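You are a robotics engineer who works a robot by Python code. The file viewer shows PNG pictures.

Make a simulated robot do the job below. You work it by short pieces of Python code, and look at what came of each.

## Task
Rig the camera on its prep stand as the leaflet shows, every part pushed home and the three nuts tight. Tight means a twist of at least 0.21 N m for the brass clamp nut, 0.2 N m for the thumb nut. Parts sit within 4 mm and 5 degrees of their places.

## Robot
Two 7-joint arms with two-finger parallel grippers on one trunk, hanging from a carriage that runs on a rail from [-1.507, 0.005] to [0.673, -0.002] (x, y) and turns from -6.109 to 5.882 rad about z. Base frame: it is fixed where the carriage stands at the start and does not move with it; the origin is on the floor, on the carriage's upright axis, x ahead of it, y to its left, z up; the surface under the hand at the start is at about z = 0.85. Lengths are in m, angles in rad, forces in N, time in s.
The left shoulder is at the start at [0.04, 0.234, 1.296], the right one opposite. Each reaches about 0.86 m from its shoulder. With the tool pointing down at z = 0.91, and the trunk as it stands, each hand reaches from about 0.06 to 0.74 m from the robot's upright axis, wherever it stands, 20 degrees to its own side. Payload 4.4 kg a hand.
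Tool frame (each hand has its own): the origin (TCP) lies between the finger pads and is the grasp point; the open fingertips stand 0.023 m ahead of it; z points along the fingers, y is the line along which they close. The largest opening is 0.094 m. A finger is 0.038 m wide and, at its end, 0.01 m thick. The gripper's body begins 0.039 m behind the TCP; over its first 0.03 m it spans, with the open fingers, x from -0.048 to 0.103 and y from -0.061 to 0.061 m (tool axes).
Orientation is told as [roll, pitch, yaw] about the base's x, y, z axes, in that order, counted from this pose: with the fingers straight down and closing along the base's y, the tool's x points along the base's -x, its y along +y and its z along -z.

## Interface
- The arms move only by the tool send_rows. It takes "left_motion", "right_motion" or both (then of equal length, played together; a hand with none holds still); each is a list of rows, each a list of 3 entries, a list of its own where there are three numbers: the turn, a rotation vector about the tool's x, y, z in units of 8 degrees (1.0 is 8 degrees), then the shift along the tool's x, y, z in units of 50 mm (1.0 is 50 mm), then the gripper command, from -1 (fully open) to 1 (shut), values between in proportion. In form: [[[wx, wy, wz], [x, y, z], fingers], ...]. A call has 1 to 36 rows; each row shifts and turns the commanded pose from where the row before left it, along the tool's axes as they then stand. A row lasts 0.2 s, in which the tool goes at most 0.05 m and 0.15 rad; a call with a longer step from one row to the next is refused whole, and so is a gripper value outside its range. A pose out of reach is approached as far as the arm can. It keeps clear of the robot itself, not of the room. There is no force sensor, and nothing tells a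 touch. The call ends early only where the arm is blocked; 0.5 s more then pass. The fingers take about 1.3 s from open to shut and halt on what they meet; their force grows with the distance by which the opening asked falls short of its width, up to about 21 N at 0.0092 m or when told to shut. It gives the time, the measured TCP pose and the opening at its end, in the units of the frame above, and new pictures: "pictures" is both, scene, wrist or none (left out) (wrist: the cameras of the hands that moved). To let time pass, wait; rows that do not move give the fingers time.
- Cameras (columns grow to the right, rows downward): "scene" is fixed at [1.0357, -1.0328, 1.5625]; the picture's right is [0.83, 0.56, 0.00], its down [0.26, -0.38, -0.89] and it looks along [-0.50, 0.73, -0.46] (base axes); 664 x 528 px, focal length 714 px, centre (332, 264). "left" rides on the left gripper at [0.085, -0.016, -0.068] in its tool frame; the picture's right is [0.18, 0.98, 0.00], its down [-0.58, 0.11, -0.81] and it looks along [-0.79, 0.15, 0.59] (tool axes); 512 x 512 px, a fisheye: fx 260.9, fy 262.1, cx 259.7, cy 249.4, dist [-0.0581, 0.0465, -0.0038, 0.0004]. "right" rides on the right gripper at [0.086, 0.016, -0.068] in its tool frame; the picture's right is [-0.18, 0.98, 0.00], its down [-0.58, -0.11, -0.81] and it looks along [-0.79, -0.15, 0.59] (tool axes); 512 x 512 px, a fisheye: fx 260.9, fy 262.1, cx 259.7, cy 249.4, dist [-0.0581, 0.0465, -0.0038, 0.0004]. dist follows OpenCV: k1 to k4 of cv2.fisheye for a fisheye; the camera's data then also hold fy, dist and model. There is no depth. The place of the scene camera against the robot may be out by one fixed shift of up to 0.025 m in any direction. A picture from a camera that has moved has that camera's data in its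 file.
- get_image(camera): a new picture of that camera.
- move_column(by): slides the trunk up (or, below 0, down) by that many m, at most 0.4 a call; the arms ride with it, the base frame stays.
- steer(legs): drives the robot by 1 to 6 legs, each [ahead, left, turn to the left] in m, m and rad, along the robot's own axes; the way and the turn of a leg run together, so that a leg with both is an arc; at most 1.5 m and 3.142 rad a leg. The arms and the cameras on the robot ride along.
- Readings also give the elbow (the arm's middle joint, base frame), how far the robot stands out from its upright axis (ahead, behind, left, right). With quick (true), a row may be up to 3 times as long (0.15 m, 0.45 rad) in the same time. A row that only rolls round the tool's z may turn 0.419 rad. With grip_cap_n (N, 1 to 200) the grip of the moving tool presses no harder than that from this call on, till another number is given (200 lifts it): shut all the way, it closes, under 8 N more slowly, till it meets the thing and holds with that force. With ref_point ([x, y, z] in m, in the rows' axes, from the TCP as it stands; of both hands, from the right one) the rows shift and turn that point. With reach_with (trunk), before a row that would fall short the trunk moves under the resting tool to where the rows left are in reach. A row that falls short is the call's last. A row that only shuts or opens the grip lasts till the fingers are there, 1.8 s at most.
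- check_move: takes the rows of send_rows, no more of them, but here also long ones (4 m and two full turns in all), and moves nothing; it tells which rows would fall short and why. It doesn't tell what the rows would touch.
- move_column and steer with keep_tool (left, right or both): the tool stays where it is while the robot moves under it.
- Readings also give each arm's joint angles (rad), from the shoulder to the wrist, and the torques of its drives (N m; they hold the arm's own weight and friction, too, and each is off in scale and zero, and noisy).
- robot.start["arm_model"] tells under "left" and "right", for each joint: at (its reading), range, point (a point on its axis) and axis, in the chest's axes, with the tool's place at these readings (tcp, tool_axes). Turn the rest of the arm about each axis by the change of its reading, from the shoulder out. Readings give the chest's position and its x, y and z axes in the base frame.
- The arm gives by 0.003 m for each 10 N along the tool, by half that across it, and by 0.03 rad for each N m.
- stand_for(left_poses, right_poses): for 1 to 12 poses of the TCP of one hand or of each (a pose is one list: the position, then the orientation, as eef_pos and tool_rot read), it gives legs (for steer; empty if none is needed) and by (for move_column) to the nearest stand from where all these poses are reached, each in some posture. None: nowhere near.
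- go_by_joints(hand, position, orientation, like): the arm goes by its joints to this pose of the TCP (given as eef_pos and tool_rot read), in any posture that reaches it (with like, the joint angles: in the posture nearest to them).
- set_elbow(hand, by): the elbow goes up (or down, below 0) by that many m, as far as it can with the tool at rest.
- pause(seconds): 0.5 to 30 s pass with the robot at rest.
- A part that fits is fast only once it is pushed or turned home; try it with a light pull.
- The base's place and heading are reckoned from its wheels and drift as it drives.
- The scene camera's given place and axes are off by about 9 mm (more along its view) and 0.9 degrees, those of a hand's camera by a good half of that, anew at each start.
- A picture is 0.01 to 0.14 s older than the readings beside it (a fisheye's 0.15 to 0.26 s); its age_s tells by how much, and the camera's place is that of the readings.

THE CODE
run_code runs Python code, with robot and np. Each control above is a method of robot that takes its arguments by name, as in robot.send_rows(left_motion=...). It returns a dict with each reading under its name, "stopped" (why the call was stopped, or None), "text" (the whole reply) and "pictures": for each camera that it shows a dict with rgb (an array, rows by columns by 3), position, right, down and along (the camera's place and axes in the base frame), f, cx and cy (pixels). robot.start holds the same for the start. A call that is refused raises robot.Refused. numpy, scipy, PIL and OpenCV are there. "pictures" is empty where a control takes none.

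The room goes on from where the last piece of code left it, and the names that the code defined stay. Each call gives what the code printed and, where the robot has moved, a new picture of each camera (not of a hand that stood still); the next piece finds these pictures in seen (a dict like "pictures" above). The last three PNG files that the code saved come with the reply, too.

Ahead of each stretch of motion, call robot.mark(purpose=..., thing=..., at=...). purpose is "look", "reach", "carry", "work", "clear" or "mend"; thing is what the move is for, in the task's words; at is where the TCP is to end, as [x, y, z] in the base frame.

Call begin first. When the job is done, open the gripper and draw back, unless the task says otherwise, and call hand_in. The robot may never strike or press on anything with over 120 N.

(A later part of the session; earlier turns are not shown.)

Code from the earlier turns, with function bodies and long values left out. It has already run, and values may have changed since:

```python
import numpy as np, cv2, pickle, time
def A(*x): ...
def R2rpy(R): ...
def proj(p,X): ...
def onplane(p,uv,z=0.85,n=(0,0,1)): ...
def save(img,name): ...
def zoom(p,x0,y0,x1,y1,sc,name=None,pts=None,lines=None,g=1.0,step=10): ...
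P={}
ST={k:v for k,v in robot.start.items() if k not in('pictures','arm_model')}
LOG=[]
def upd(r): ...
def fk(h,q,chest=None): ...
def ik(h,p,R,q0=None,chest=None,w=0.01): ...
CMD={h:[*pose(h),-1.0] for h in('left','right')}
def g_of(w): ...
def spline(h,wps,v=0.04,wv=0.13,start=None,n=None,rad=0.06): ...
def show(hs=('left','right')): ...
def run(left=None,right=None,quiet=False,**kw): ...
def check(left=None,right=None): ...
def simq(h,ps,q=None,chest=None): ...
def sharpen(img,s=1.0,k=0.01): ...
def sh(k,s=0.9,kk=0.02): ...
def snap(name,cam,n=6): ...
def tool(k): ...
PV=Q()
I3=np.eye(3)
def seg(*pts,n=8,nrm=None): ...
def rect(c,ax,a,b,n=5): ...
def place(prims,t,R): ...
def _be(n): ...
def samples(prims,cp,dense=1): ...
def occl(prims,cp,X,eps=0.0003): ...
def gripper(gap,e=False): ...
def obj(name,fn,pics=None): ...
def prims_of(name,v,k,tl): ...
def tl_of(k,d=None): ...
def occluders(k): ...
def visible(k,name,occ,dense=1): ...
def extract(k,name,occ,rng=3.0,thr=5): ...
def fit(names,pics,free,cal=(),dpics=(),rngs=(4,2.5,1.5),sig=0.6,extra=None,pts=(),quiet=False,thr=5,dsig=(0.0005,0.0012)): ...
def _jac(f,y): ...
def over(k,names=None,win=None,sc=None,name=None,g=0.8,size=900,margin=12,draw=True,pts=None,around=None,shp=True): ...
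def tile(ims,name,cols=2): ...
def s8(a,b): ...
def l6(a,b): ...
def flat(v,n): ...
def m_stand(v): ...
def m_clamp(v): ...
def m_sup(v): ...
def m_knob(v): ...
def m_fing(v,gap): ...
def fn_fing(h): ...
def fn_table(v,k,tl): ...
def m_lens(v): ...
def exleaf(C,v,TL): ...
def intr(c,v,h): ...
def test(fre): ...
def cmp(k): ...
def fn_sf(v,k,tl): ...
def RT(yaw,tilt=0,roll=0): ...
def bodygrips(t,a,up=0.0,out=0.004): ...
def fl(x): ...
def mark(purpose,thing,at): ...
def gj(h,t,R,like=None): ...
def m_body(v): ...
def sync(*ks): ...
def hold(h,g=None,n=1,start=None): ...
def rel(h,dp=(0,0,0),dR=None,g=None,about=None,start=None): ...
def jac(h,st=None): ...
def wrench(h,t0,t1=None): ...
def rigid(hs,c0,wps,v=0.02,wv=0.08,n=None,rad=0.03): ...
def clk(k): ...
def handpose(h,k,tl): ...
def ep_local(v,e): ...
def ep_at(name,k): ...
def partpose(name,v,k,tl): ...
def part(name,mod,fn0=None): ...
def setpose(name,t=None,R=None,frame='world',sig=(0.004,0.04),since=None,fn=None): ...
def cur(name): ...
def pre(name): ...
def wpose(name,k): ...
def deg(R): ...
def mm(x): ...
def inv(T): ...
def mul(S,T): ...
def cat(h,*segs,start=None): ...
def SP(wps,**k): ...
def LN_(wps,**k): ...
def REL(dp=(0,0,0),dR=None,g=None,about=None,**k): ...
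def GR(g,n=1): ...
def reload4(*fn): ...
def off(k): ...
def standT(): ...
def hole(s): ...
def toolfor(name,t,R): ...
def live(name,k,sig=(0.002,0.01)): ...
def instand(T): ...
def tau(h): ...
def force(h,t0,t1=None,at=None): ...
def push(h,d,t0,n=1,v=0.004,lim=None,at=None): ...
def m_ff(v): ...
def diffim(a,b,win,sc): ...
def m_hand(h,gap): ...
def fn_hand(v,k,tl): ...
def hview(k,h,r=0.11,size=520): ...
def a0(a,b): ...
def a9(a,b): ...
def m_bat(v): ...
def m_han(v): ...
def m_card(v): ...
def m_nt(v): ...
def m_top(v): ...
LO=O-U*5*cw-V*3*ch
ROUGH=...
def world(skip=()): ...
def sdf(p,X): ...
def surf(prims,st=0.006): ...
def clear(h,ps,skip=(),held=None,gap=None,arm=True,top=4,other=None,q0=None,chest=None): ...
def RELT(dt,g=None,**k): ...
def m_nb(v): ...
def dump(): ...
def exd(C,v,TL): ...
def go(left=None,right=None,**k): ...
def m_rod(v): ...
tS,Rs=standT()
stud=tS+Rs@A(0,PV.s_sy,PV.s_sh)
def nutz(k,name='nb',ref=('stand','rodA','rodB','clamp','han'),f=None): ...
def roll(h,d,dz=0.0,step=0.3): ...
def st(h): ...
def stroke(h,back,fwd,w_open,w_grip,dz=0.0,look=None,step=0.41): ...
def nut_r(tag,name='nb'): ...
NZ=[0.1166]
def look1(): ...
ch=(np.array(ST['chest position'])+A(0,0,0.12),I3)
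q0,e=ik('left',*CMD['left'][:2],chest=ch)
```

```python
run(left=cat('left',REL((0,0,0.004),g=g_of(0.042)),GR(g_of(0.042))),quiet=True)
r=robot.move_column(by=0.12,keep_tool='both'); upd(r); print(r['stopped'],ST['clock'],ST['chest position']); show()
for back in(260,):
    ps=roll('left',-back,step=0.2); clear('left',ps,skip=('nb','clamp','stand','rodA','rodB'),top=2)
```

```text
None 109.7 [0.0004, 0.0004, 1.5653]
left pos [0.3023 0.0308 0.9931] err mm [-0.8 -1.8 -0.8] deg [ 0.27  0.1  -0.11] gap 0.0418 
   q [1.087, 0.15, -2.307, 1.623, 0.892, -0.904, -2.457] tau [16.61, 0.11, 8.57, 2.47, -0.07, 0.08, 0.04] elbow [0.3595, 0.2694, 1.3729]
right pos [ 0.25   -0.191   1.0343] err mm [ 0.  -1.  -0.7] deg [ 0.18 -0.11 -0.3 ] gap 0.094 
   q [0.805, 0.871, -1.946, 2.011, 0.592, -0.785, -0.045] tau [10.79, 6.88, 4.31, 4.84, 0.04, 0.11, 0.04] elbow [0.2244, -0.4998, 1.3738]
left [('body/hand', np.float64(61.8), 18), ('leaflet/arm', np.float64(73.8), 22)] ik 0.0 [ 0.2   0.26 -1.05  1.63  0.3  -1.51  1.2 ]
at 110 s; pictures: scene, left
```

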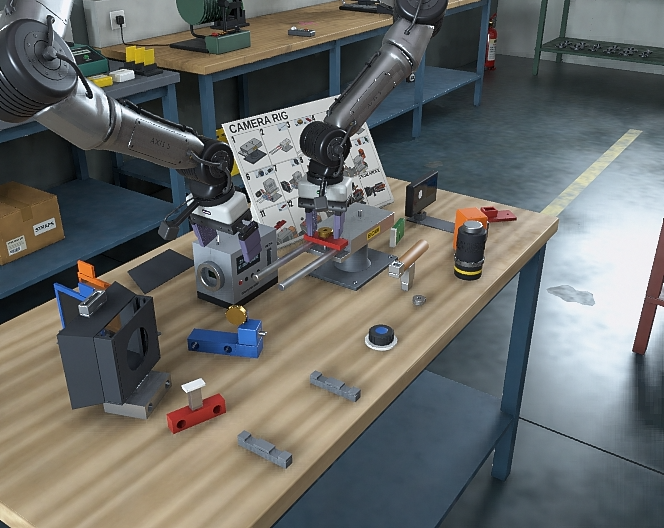

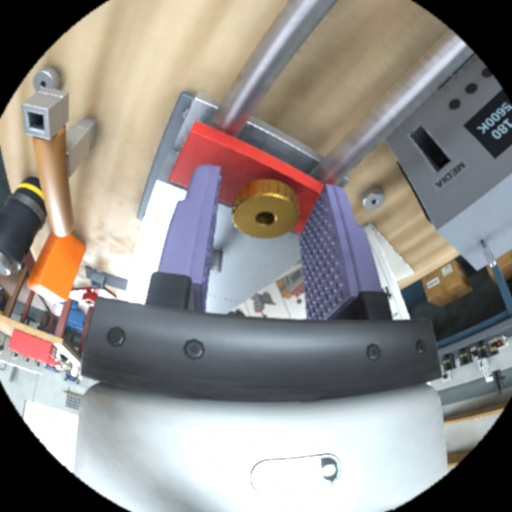

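```python
cnt=[30]
def lookn(name='nb',ref=('stand','rodA','rodB','clamp','han'),base=None):
    cnt[0]+=1; k=f'l{cnt[0]}'; snap(k,'left',4); b=stud if base is None else base
    f=setpose(name,A(b[0],b[1],tS[2]+NZ[-1]-0.001),I3,sig=((0.0003,0.0003,0.003),1e-4),since=clk(k))
    fit(list(ref),[k],[],dpics=[k],rngs=(6,3,2),dsig=(0.0015,0.006),quiet=True); fit([name],[k],[f],rngs=(4,2),quiet=True)
    NZ.append(instand(cur(name))[0][2]); print(k,'nut',mm(instand(cur(name))[0]),'tool',mm(instand(tool(k))[0]),'elbow',ST['left_elbow'])
t0=tau('left'); NZ.append(0.1164)
stroke('left',260,285,0.037,0.024,dz=-0.005,look=lookn)
stroke('left',285,285,0.037,0.024,dz=-0.0005,look=lookn)
snap('r30','right',6)
tile([over(f'l{cnt[0]}',['nb','clamp','stand'],size=700,around=(stud,0.04)),zoom(sh('r30'),225,240,280,290,12)],'a.png')
```

```text
l31 nut [ -0.  -17.  115.4] tool [  0.2 -18.3 138.6] elbow [0.1201, 0.2954, 1.2035]
z [302.7  32.8 988. ] err [-0.4  0.2 -0.9] [0.01 0.11 0.08] F [-1.2  2.5  0.6] q7 -2.824 tau7 0.04 gap 0.0284 t 117.9
l32 nut [  0.1 -17.1 114.4] tool [  1.1 -17.7 138.1] elbow [0.1195, 0.2951, 1.2049]
z [304.   33.5 987. ] err [ 0.9  0.9 -1.4] [-0.05  0.12  0.14] F [-1.7  2.8  0.6] q7 -2.833 tau7 0.0 gap 0.028 t 125.9
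at 126 s; pictures: scene, left, a.png
```

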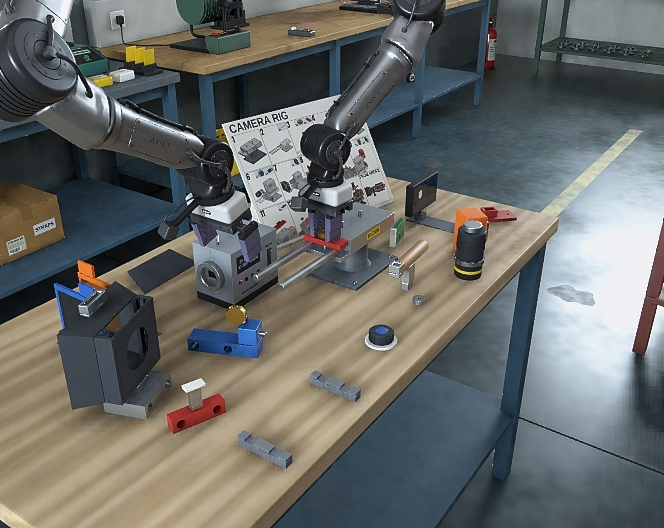

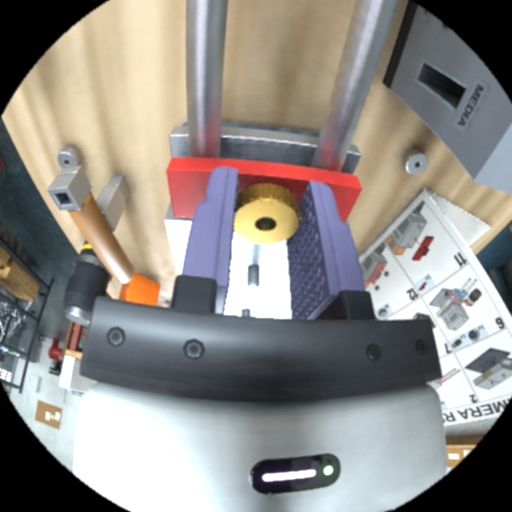

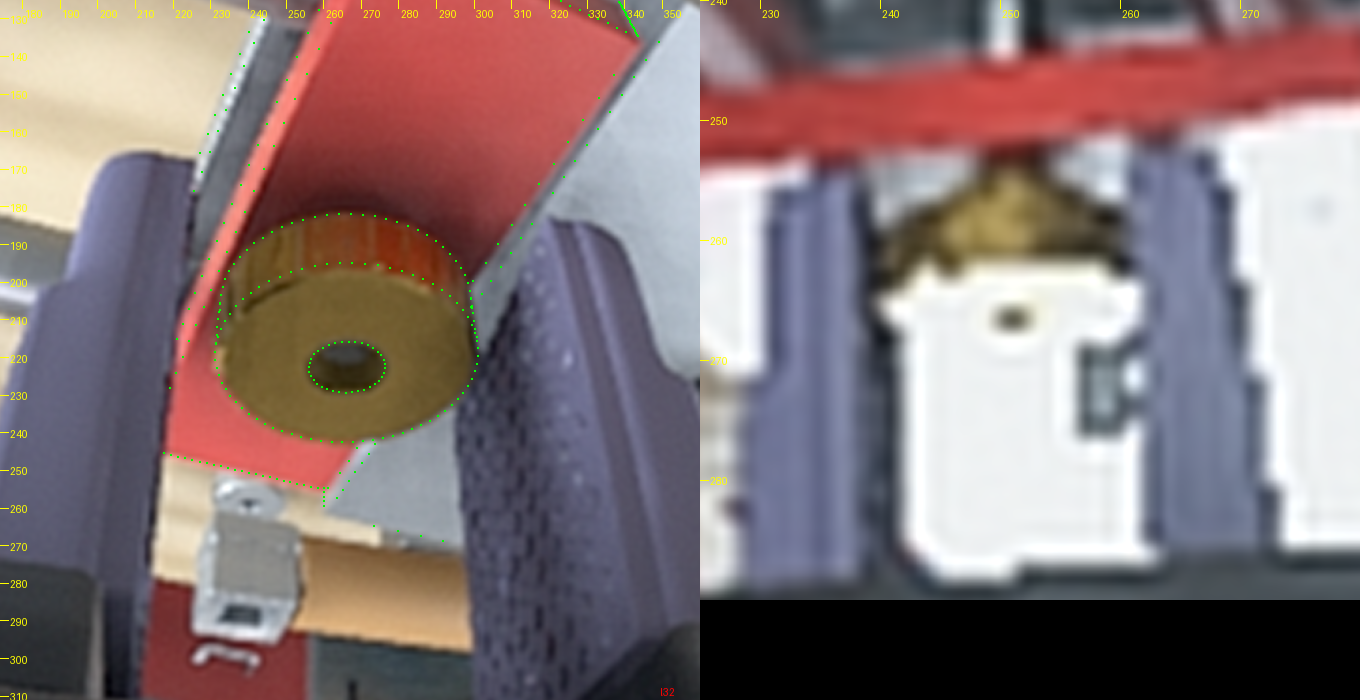

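```python
for i in range(3):
    r=stroke('left',285,285,0.037,0.024,dz=0.0,look=lookn)
    if r is None or r['stopped'] or abs(ST['left_joint torques'][6])>0.12: break
snap('l40','left',4)
```

```text
l33 nut [  0.1 -17.  113.3] tool [  0.8 -17.6 137.7] elbow [0.1244, 0.2997, 1.2075]
z [303.3  33.1 986.5] err [ 0.2  0.5 -1.9] [0.13 0.22 0.26] F [-1.6  2.7 -0.1] q7 -2.871 tau7 -0.06 gap 0.0283 t 134.3
l34 nut [  0.2 -17.1 112.5] tool [  0.9 -18.6 138.3] elbow [0.1085, 0.2861, 1.1999]
z [302.2  31.5 987.6] err [-0.9 -1.1 -0.8] [-0.06 -0.05  0.43] F [-0.4 -0.1 -1. ] q7 -2.864 tau7 -0.12 gap 0.0283 t 142.6
l35 nut [  0.1 -17.  112.4] tool [  0.1 -18.4 138.3] elbow [0.1068, 0.2877, 1.1954]
z [302.4  31.4 987.2] err [-0.7 -1.2 -1.2] [0.19 0.21 0.08] F [-0.4  0.9 -5.8] q7 -2.878 tau7 0.01 gap 0.0281 t 151.5
at 152 s; pictures: scene
```

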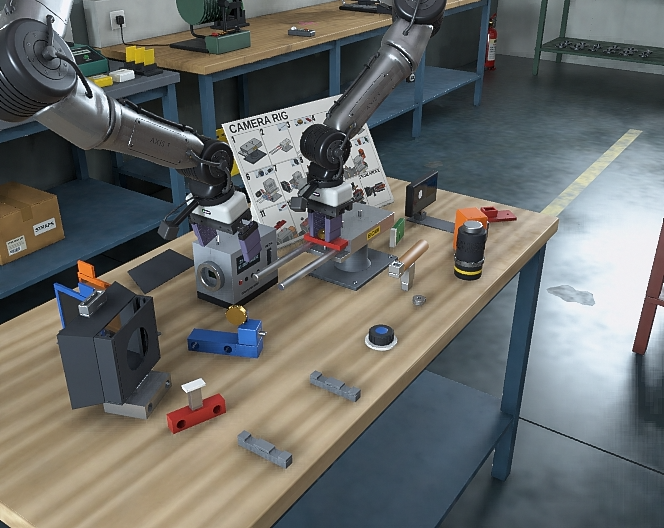

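```python
run(left=cat('left',GR(g_of(0.037))),quiet=True); run(left=roll('left',-100,step=0.41),quiet=True)
b0=ST['left_joint torques'][6]; run(left=hold('left',1),quiet=True); print('base',b0,ST['left_joint torques'][6],ST['left_finger_gap'])
snap('t0','left',4); t0=tau('left')
for i in range(4):
    go(left=roll('left',4,step=0.04),quiet=True); st('left'); snap(f't{i+1}','left',4)
tile([zoom(sh(f't{i}'),228,175,305,250,6.5) for i in range(5)],'a.png',3)
```

```text
base 0.03 0.01 0.0275
z [303.9  31.9 988.7] err [ 0.8 -0.7  0.3] [0.   0.   0.75] F [-2.2  0.7  1.2] q7 -1.503 tau7 -0.25 gap 0.0278 t 156.7
z [303.9  31.8 988.8] err [ 0.8 -0.8  0.4] [0.24 0.16 0.5 ] F [-2.5  2.2  1.7] q7 -1.564 tau7 -0.2 gap 0.0278 t 157.6
z [304.3  31.8 988.9] err [ 1.2 -0.8  0.5] [0.01 0.06 0.61] F [-2.4  1.1  4.3] q7 -1.621 tau7 -0.17 gap 0.0277 t 158.5
z [304.3  31.7 988.9] err [ 1.2 -0.9  0.5] [ 0.23 -0.04  0.77] F [-1.8  3.1  3.8] q7 -1.672 tau7 -0.26 gap 0.028 t 159.2
at 159 s; pictures: scene, left, a.png
```

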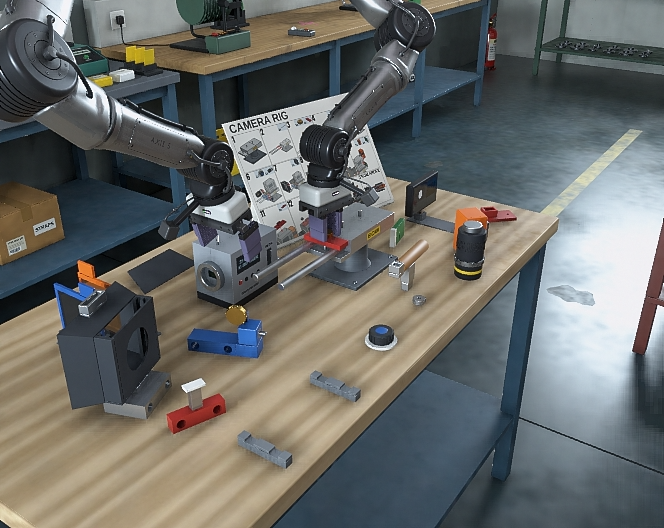

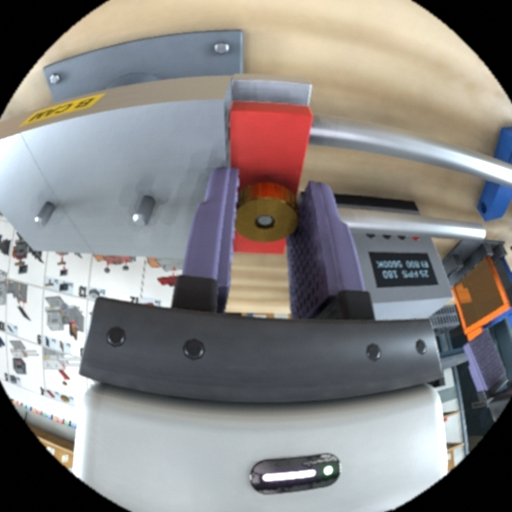

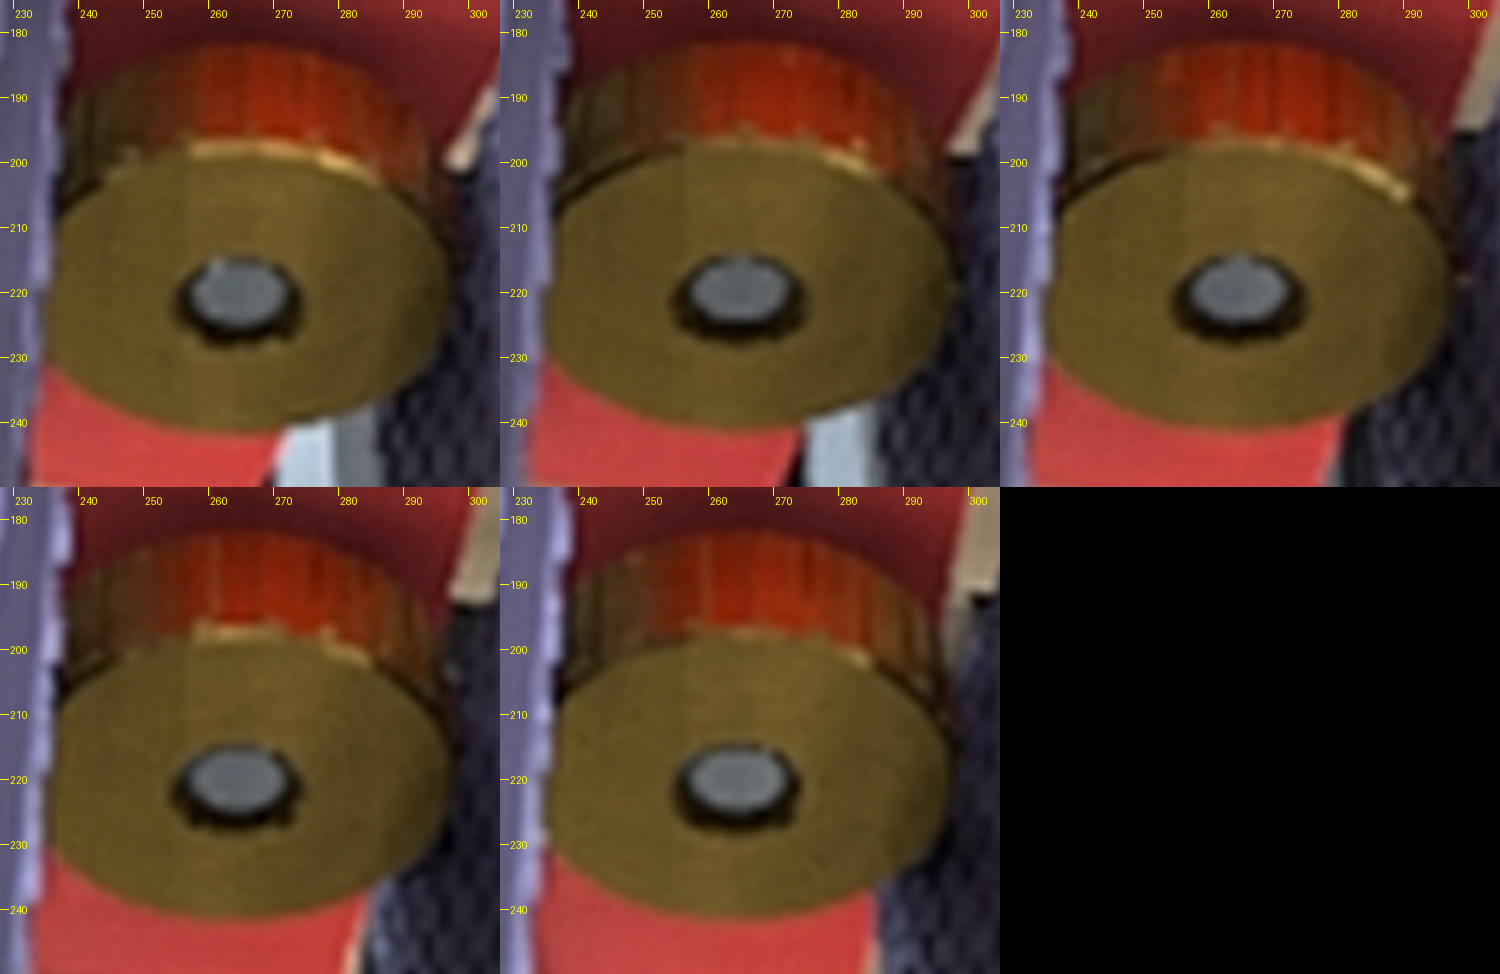

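```python
def knurl(k,c,r,z0,z1,half=62):
    p=P[k]; cp=p['position']; a0=np.arctan2(cp[1]-c[1],cp[0]-c[0]); th=a0+np.radians(np.arange(-half,half,0.1)); zz=np.linspace(z0,z1,40)
    X=np.array([[c[0]+r*np.cos(a),c[1]+r*np.sin(a),z] for z in zz for a in th]); m=proj(p,X).reshape(40,-1,2).astype(np.float32)
    return cv2.remap(sharpen(p['rgb'],0.9,0.01),m[...,0],m[...,1],cv2.INTER_CUBIC)
ims=[]; prof=[]
for i in range(5):
    k=f't{i}'; fit(['stand','rodA','rodB','clamp','nb'],[k],[],dpics=[k],rngs=(5,3,2),dsig=(0.0015,0.006),quiet=True); c=cur('nb')[0]
    im=knurl(k,c,PV.nb_r,c[2]+0.004,c[2]+0.0105); g=im.sum(2); g=g/cv2.GaussianBlur(g,(0,0),40,sigmaY=0.1); ims.append(np.repeat(np.clip(128+(g-1)*900,0,255)[...,None],3,2).repeat(2,0)); prof.append(g.mean(0)-1)
    print(k,round(np.degrees(R2rpy(tool(k)[1])[2]),2))
for i in range(4):
    a,b=prof[i][200:-200],prof[i+1]; cc=np.array([np.corrcoef(a,b[200+s:len(b)-200+s])[0,1] for s in range(-60,61)]); print((cc.argmax()-60)*0.1,cc.max().round(2),cc[[20,60,100]].round(2))
save(np.concatenate(ims,0),'a.png')
```

```text
t0 -174.48
t1 -177.07
t2 177.72
t3 173.67
t4 170.18
2.2 0.58 [-0.14  0.26  0.4 ]
4.800000000000001 0.69 [ 0.   -0.42  0.64]
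3.2 0.1 [-0.1  -0.23  0.05]
0.4 0.84 [-0.29  0.8  -0.17]
at 159 s; pictures: a.png
```

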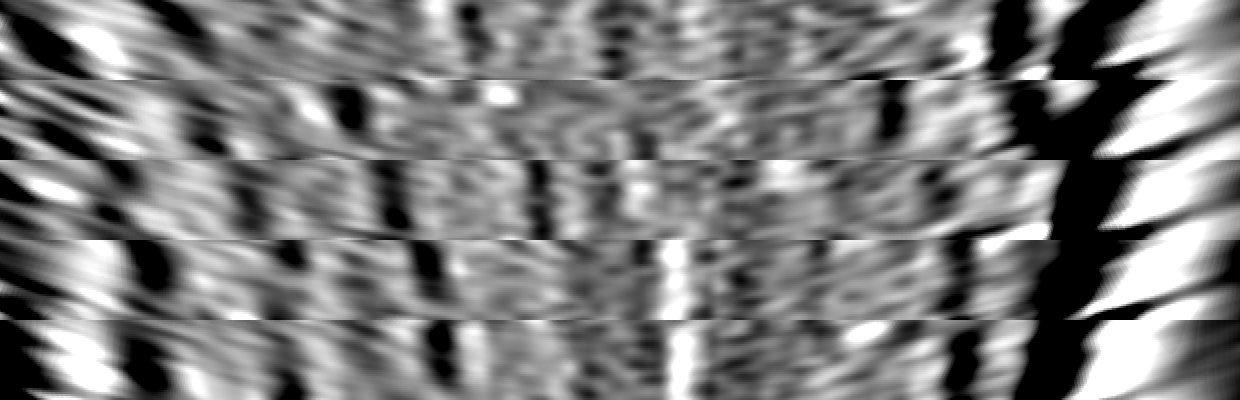

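```python
def knprof(k,name='nb',ref=('stand','rodA','rodB','clamp')):
    fit(list(ref)+[name],[k],[],dpics=[k],rngs=(5,3,2),dsig=(0.0015,0.006),quiet=True); c=wpose(name,k)[0]; r,h=(PV.nb_r,PV.nb_h) if name=='nb' else (PV.nt_r,PV.nt_h)
    im=knurl(k,c,r,c[2]+0.004,c[2]+h-0.0017); g=im.sum(2); g=g/cv2.GaussianBlur(g,(0,0),40,sigmaY=0.1)
    return np.repeat(np.clip(128+(g-1)*900,0,255)[...,None],3,2).repeat(2,0)
for i in range(5,11):
    go(left=roll('left',5,step=0.05),quiet=True); st('left'); snap(f't{i}','left',6)
ims=[knprof(f't{i}') for i in range(4,11)]; print([round(float(np.degrees(R2rpy(tool(f't{i}')[1])[2])),1) for i in range(4,11)])
save(np.concatenate(ims,0),'a.png')
```

```text
z [304.1  31.8 988.9] err [ 1.  -0.8  0.5] [0.27 0.34 1.01] F [-2.3  0.8  3.1] q7 -1.749 tau7 -0.29 gap 0.0281 t 159.9
z [303.8  30.5 986.9] err [ 0.7 -2.1 -1.5] [0.13 0.01 0.51] F [-1.8  1.1  2.2] q7 -1.824 tau7 -0.26 gap 0.028 t 160.7
z [303.9  30.3 986.9] err [ 0.8 -2.3 -1.5] [0.26 0.   0.53] F [-0.5  0.5  0.9] q7 -1.894 tau7 -0.23 gap 0.0281 t 161.4
z [301.9  31.9 987.8] err [-1.2 -0.7 -0.6] [ 0.28 -0.1   0.71] F [-2.8  1.5  5.2] q7 -1.962 tau7 -0.21 gap 0.028 t 162.2
z [302.2  31.8 987.8] err [-0.9 -0.8 -0.6] [0.11 0.06 0.33] F [-1.6  1.4  4.2] q7 -2.04 tau7 -0.14 gap 0.028 t 163.2
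z [303.3  31.7 988.7] err [ 0.2 -0.9  0.3] [0.12 0.05 0.52] F [-1.9 -2.8  0.8] q7 -2.11 tau7 -0.09 gap 0.0278 t 164.2
[171.2, 165.4, 161.0, 155.5, 150.3, 144.6, 139.5]
at 164 s; pictures: scene, left, a.png
```

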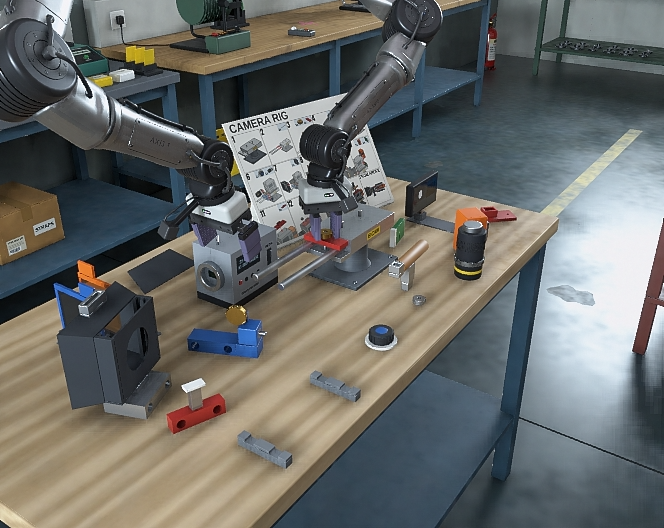

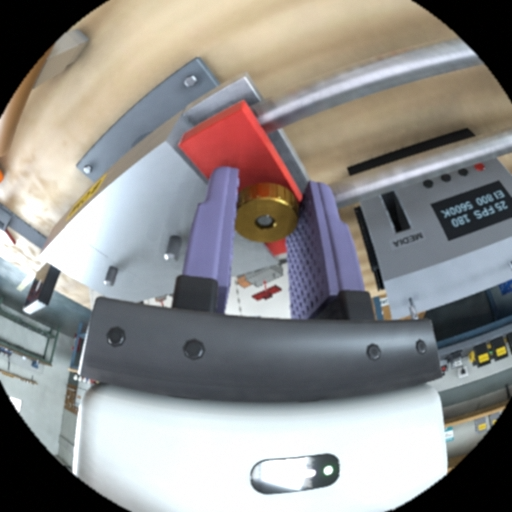

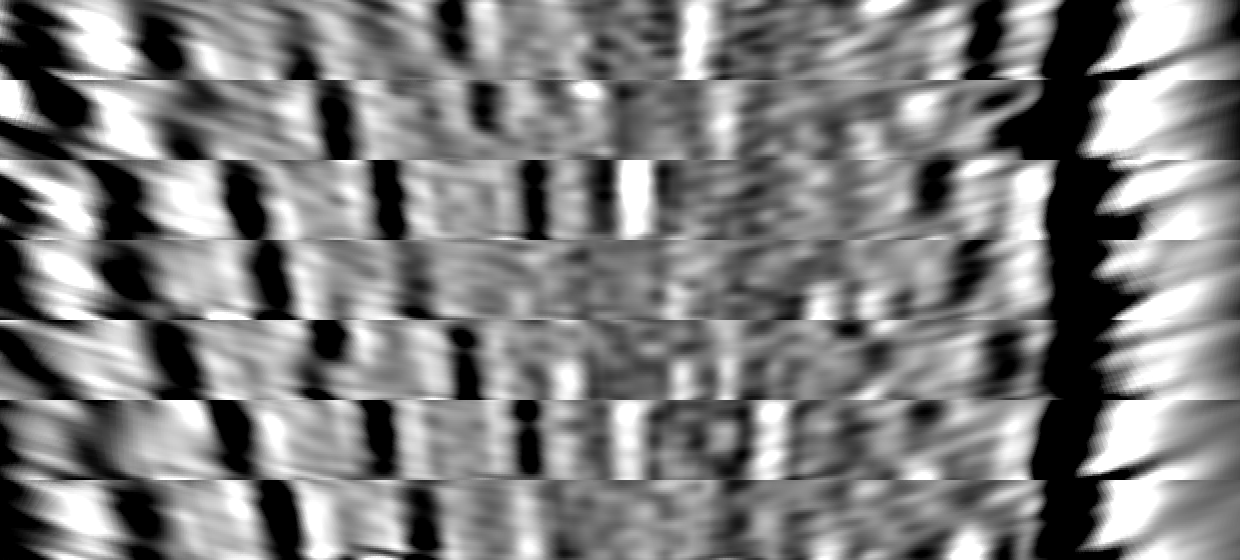

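```python
run(left=roll('left',37.5,step=0.33),quiet=True); st('left')
run(left=hold('left',n=1),quiet=True); st('left'); snap('t11','left',6)
ims=[knprof(f't{i}') for i in (10,11)]; print([round(float(np.degrees(R2rpy(tool(f't{i}')[1])[2])),1) for i in (10,11)])
save(np.concatenate(ims,0),'a.png')
```

```text
z [302.4  32.4 989.8] err [-0.7 -0.2  1.4] [ 0.01 -0.06  0.43] F [-3.  -3.1  0.6] q7 -2.642 tau7 -0.15 gap 0.0285 t 165.0
z [302.5  32.4 989.8] err [-0.6 -0.2  1.4] [ 0.01 -0.06  0.43] F [-2.6 -2.6  0.8] q7 -2.642 tau7 -0.13 gap 0.0281 t 165.3
[139.5, 102.1]
at 165 s; pictures: scene, left, a.png
```

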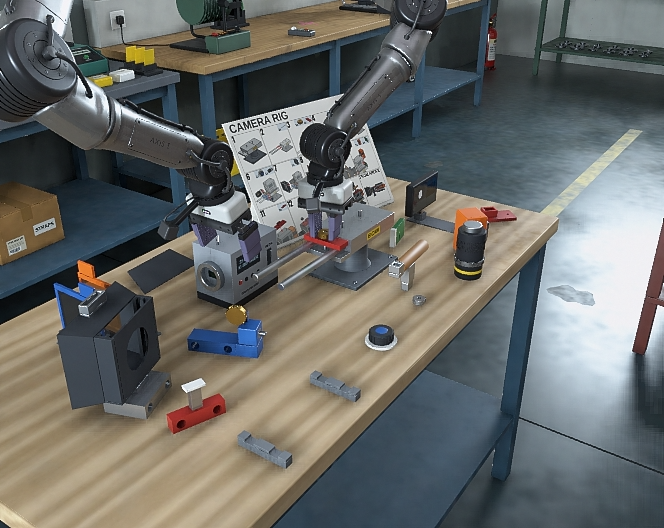

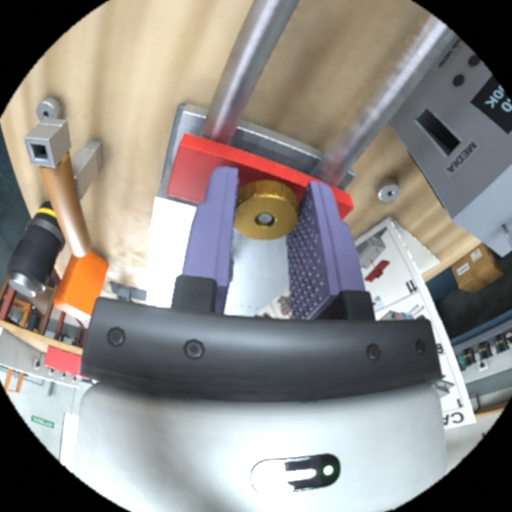

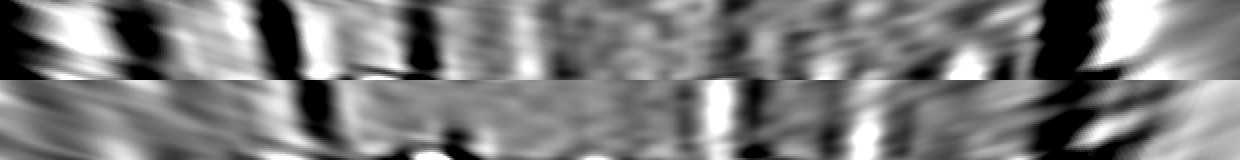

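```python
setpose('nb',fn=lambda v:mul(flat(v,'st'),(A(0,v.s_sy,0.1122),I3)),since=ST['clock'])
tb,Rb=cur('body'); ab=np.arctan2(Rb[1,0],Rb[0,0])
oL=A(0.0008,0.0008,0.0003); oR=A(0.0007,0,0.0003); OFF={'left':oL,'right':oR}
GH=bodygrips(tb,ab,up=0.03,out=0.008)
pl=cat('left',GR(g_of(0.04)),REL((0,0,0.02),v=0.01),SP([(A(0.29,0.03,1.05),RT(-225,0)),(A(0.21,0.0,1.07),RT(-115,8),g_of(0.05)),(GH['left'][0]-oL,GH['left'][1])],v=0.03,wv=0.14))
pr=[tuple(CMD['right'])]*(len(pl)-8); pr+=spline('right',[(A(0.19,-0.16,1.055),GH['right'][1],g_of(0.05)),(GH['right'][0]-oR,GH['right'][1])],n=8)
print(len(pl)); clear('left',pl[2:],skip=('nb',),other=CMD['right']); clear('right',pr[-8:]); check(left=pl,right=pr)
```

```text
25
left [('stand/hand', np.float64(18.1), 0), ('clamp/hand', np.float64(22.8), 0), ('body/hand', np.float64(27.0), 22), ('rodA/hand', np.float64(31.9), 0)] ik 0.0 [ 0.29  0.37 -1.54  1.94  0.31 -1.37 -0.02]
right [('body/hand', np.float64(27.2), 7), ('matte/hand', np.float64(63.4), 0), ('rodA/hand', np.float64(70.7), 0), ('ff/hand', np.float64(88.8), 0)] ik 0.0 [ 0.64  0.77 -1.95  2.12  0.34 -1.03  0.16]
every row is in reach
at 165 s; pictures: scene
```

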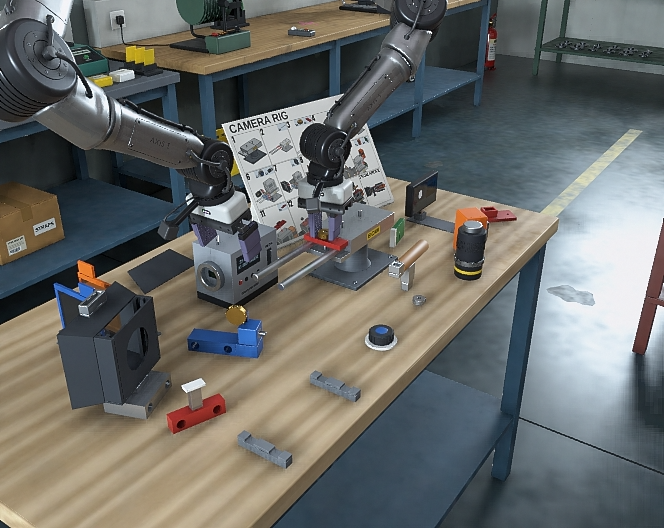

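```python
mark('reach','camera body',GH['left'][0])
go(left=pl,right=pr)
snap('l41','left',4); snap('r31','right',4); snap('s22','scene',8)
fit(['body','stand','clamp','n2','ff','rodA'],['l41','r31'],[],dpics=['l41','r31'],rngs=(6,3,2),dsig=(0.0015,0.004))
for k in('l41','r31'): print(mm(off(k)[0]),deg(off(k)[1]))
G1=bodygrips(tb,ab,up=-0.002)
ps={h:spline(h,[(G1[h][0]-off(k)[0]*0.7-OFF[h]*0.3,G1[h][1],g_of(0.022))],n=5) for h,k in(('left','l41'),('right','r31'))}
go(**ps)
snap('l42','left',3); snap('r32','right',3)
fit(['body'],['l42','r32'],[],dpics=['l42','r32'],rngs=(6,3,2),dsig=(0.002,0.004))
for k,sy in(('l42',PV.c_s2),('r32',PV.c_s1)):
    t,R=tool(k); print(k,'stud foot in tool',mm(R.T@(tb+Rb@A(0,sy,PV.c_h)-t)))
over('s22',['stand','clamp','nb','rodA','rodB'],size=800,name='a.png',around=(stud,0.07),draw=False);
```

```text
t 171.8 chest [-0.001, -0.0001, 1.5656]
left pos [ 0.1649 -0.0195  1.0343] err mm [ 0.3 -3.  -0.2] deg [0.02 0.06 0.29] gap 0.0501 
   q [0.302, 0.367, -1.548, 1.934, 0.312, -1.367, -0.002] tau [6.18, -0.31, 5.53, 6.22, 0.02, 0.41, -0.04] elbow [0.1466, 0.3389, 1.2226]
right pos [ 0.1667 -0.1447  1.0349] err mm [ 0.  -0.3  0.4] deg [ 0.2   0.   -0.25] gap 0.0501 
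   q [0.625, 0.777, -1.934, 2.126, 0.34, -1.031, 0.152] tau [8.25, 5.81, 2.89, 5.84, 0.0, 0.15, 0.0] elbow [0.198, -0.4784, 1.3267]

l41 [-0.3  0.   1.4  0.5 -0.9  3.8]; r31 [0.2 0.7 0.7 0.9 1.5 0.8]; n {'l41': 210, 'r31': 249} rms 0.5
[ 0.1 -2.9  1.9] [ 0.03 -0.06  0.37]
[0.3 0.9 0.9] [ 0.28  0.08 -0.28]
t 173.3 chest [-0.001, -0.0001, 1.5656]
left pos [ 0.1672 -0.0218  1.0023] err mm [ 2.  -3.9  1. ] deg [0.02 0.06 0.29] gap 0.0221 
   q [0.288, 0.349, -1.553, 1.826, 0.3, -1.278, -0.024] tau [5.11, -0.25, 5.53, 5.82, -0.13, 0.41, -0.1] elbow [0.1431, 0.3358, 1.2189]
right pos [ 0.167  -0.1422  1.0025] err mm [ 0.1 -1.2  0.4] deg [0.2  0.06 0.28] gap 0.0224 
   q [0.592, 0.737, -1.934, 2.016, 0.328, -0.965, 0.134] tau [7.63, 5.02, 2.97, 5.9, 0.06, 0.1, 0.0] elbow [0.1974, -0.4639, 1.3149]

l42 [ 0.   0.4  0.6  1.8 -0.1  2.1]; r32 [0.3 0.7 0.9 0.9 0.3 0.3]; n {'l42': 76, 'r32': 139} rms 0.43
l42 stud foot in tool [-1.8 -1.5 28.4]
r32 stud foot in tool [-3.  -0.1 29.6]
at 173 s; pictures: scene, right, left, a.png
```

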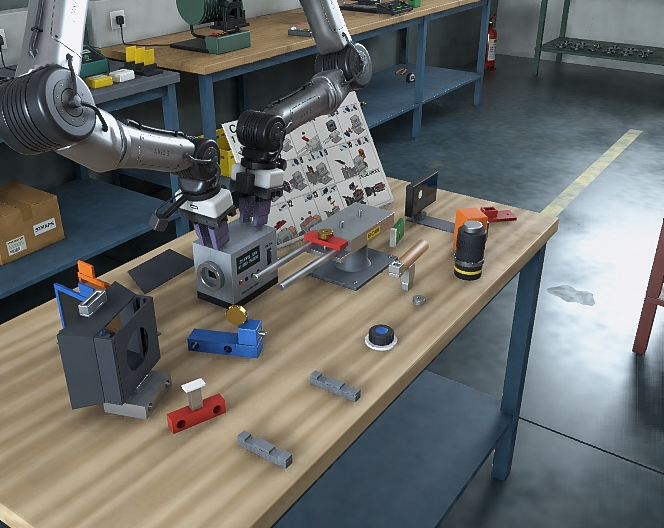

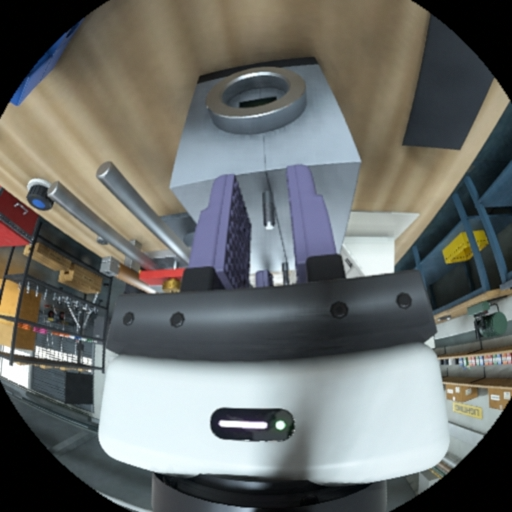

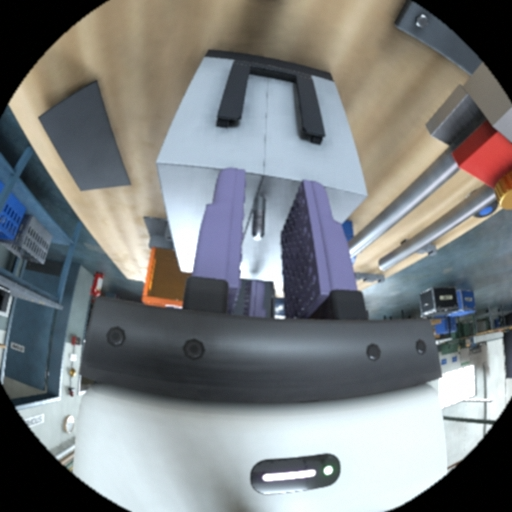

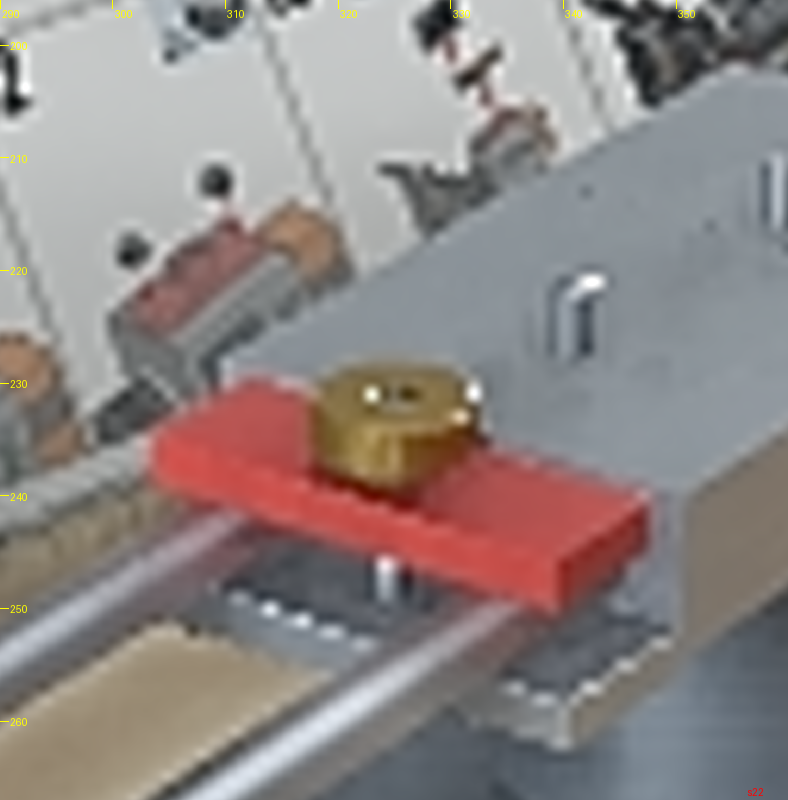

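```python
a={'left':[rel('left',(-0.0013,0,-0.0005),g=1)],'right':[rel('right',(0,0,-0.0015),g=1)]}
run(left=a['left']*2,right=a['right']*2,quiet=True); print(ST['left_finger_gap'],ST['right_finger_gap'])
tg={h:tau(h) for h in a}
tS,Rs=standT(); BY=(PV.s_p1+PV.s_p2)/2; bodyT=(tS+Rs@A(0,BY,PV.s_h),Rs); dR=Rs@Rb.T
hov=bodyT[0]+A(0,0,0.016+0.008+0.003)
ps=rigid(['left','right'],tb,[(tb+A(0,0,0.012),I3)],v=0.004)
run(**ps,quiet=True)
ps=rigid(['left','right'],tb+A(0,0,0.012),[(tb+A(0.0,0,0.125),I3),(tb+A(0.03,0.04,0.155),dR),(hov+A(-0.01,-0.015,0.014),dR),(hov,dR)],v=0.02,rad=0.04)
setpose('body',*mul(inv(tool('l42')),(tb,Rb)),frame='left',since=ST['clock']-0.5)
clear('left',ps['left'],held='body',gap=0.006,top=6,skip=('table',)); clear('right',ps['right'],gap=0.006); check(**ps); print(len(ps['left']))
```

```text
0.0056 0.0055
left [('stand/held', np.float64(9.2), 18), ('nb/held', np.float64(16.8), 18), ('clamp/held', np.float64(27.5), 18), ('rodA/held', np.float64(33.7), 18), ('rodB/held', np.float64(33.7), 18), ('n2/held', np.float64(51.0), 0)] ik 0.0 [ 0.52  0.92 -1.25  2.2   0.84 -1.28 -0.38]
right [('filters/hand', np.float64(100.6), 0), ('rodA/hand', np.float64(104.8), 0), ('matte/hand', np.float64(118.7), 0), ('nb/hand', np.float64(138.3), 18)] ik 0.0 [ 0.88  0.24 -1.68  1.9   0.82 -1.34  0.14]
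every row is in reach
19
at 175 s; pictures: scene, right, left
```

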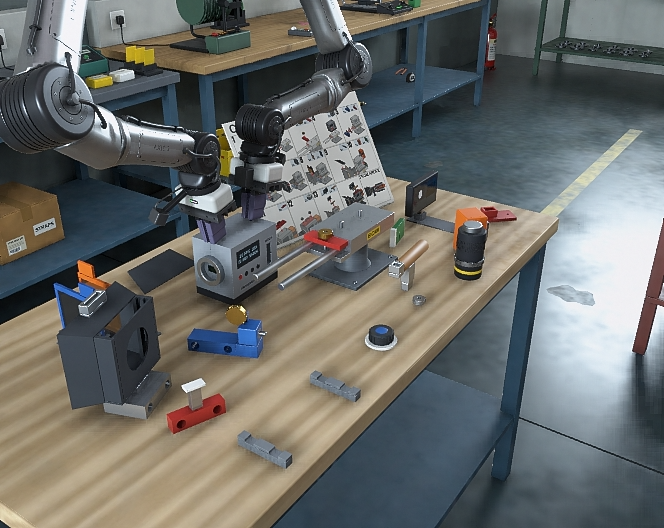

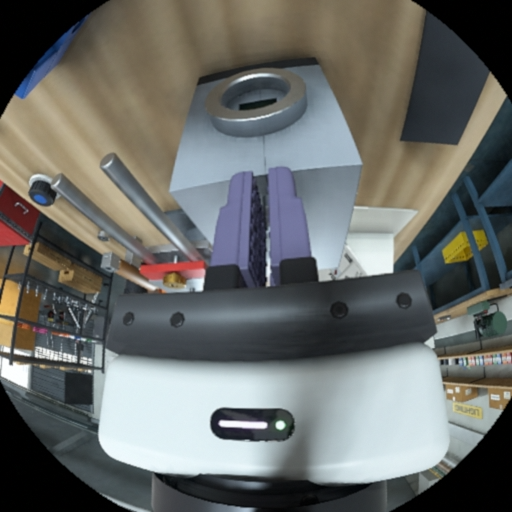

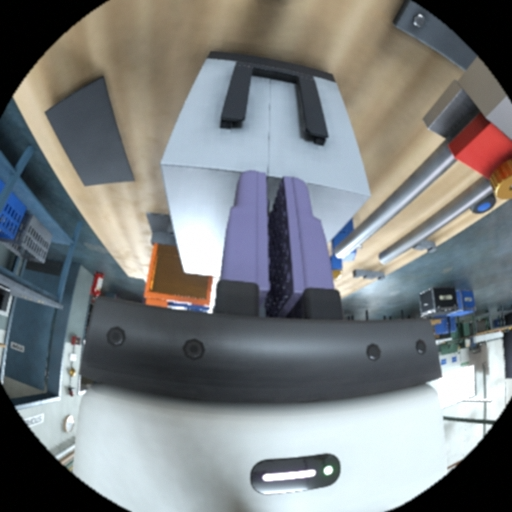

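```python
mark('carry','camera body',ps['left'][-1][0])
go(**ps)
def meas_body(i):
    L,R_,S_=f'lb{i}',f'rb{i}',f'sb{i}'; snap(L,'left',5); snap(R_,'right',5); snap(S_,'scene',6)
    fit(['stand','clamp','nb','rodA','rodB','card','han','knob','bat'],[L,R_],[],dpics=[L,R_],rngs=(5,3,2),dsig=(0.001,0.003),quiet=True)
    f_=setpose('body',*mul(tool(L),BIN),sig=(0.003,0.015))
    fit(['body'],[L,R_,S_],[f_],rngs=(5,3),quiet=True)
    fit(['body','stand','clamp','nb','rodA','rodB','card','han','knob','bat'],[L,R_,S_],[f_],dpics=[L,R_],rngs=(2.5,1.5),dsig=(0.001,0.003))
    t,R=instand(cur('body')); print('body',mm(t-A(0,BY,PV.s_h)),deg(R)); return L,R_,S_
BIN=cur('body')
ks=meas_body(0)
tile([over(ks[0],['body','stand'],size=750),over(ks[1],['body','stand','clamp','nb'],size=750),over(ks[2],['body','stand','clamp'],size=750)],'a.png')
```

```text
t 179.9 chest [-0.0014, -0.0001, 1.5655]
left pos [0.3036 0.1845 1.1395] err mm [ 0.2 -3.  -0.4] deg [-0.32  0.22  0.57] gap 0.0056 
   q [0.511, 0.915, -1.248, 2.197, 0.836, -1.278, -0.368] tau [11.22, 10.75, 10.55, 4.21, -0.16, -0.46, -0.06] elbow [0.1717, 0.514, 1.3509]
right pos [0.3049 0.0622 1.14  ] err mm [ 1.  -2.1  0.3] deg [0.03 0.06 0.08] gap 0.0055 
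   q [0.88, 0.248, -1.677, 1.901, 0.82, -1.339, 0.136] tau [17.07, -0.76, 8.03, 5.61, 0.07, -0.63, 0.0] elbow [0.3251, -0.2988, 1.3281]
body4_x=2.6(0.2) body4_y=-1.2(0.2) body4_z=0.1(0.2) body4_rx=2.4(1.6) body4_ry=0.3(1.9) body4_rz=16.2(1.6)
lb0 [-0.1  0.2  1.2  3.3 -4.  -0.3]; rb0 [ 0.6  0.9  0.4 -0.6 -1.3  0.8]; n {'lb0': 206, 'rb0': 403, 'sb0': 778} rms 0.48
body [ 0.5 -0.8 26. ] [-0.38 -0.01  1.  ]
at 180 s; pictures: scene, right, left, a.png
```

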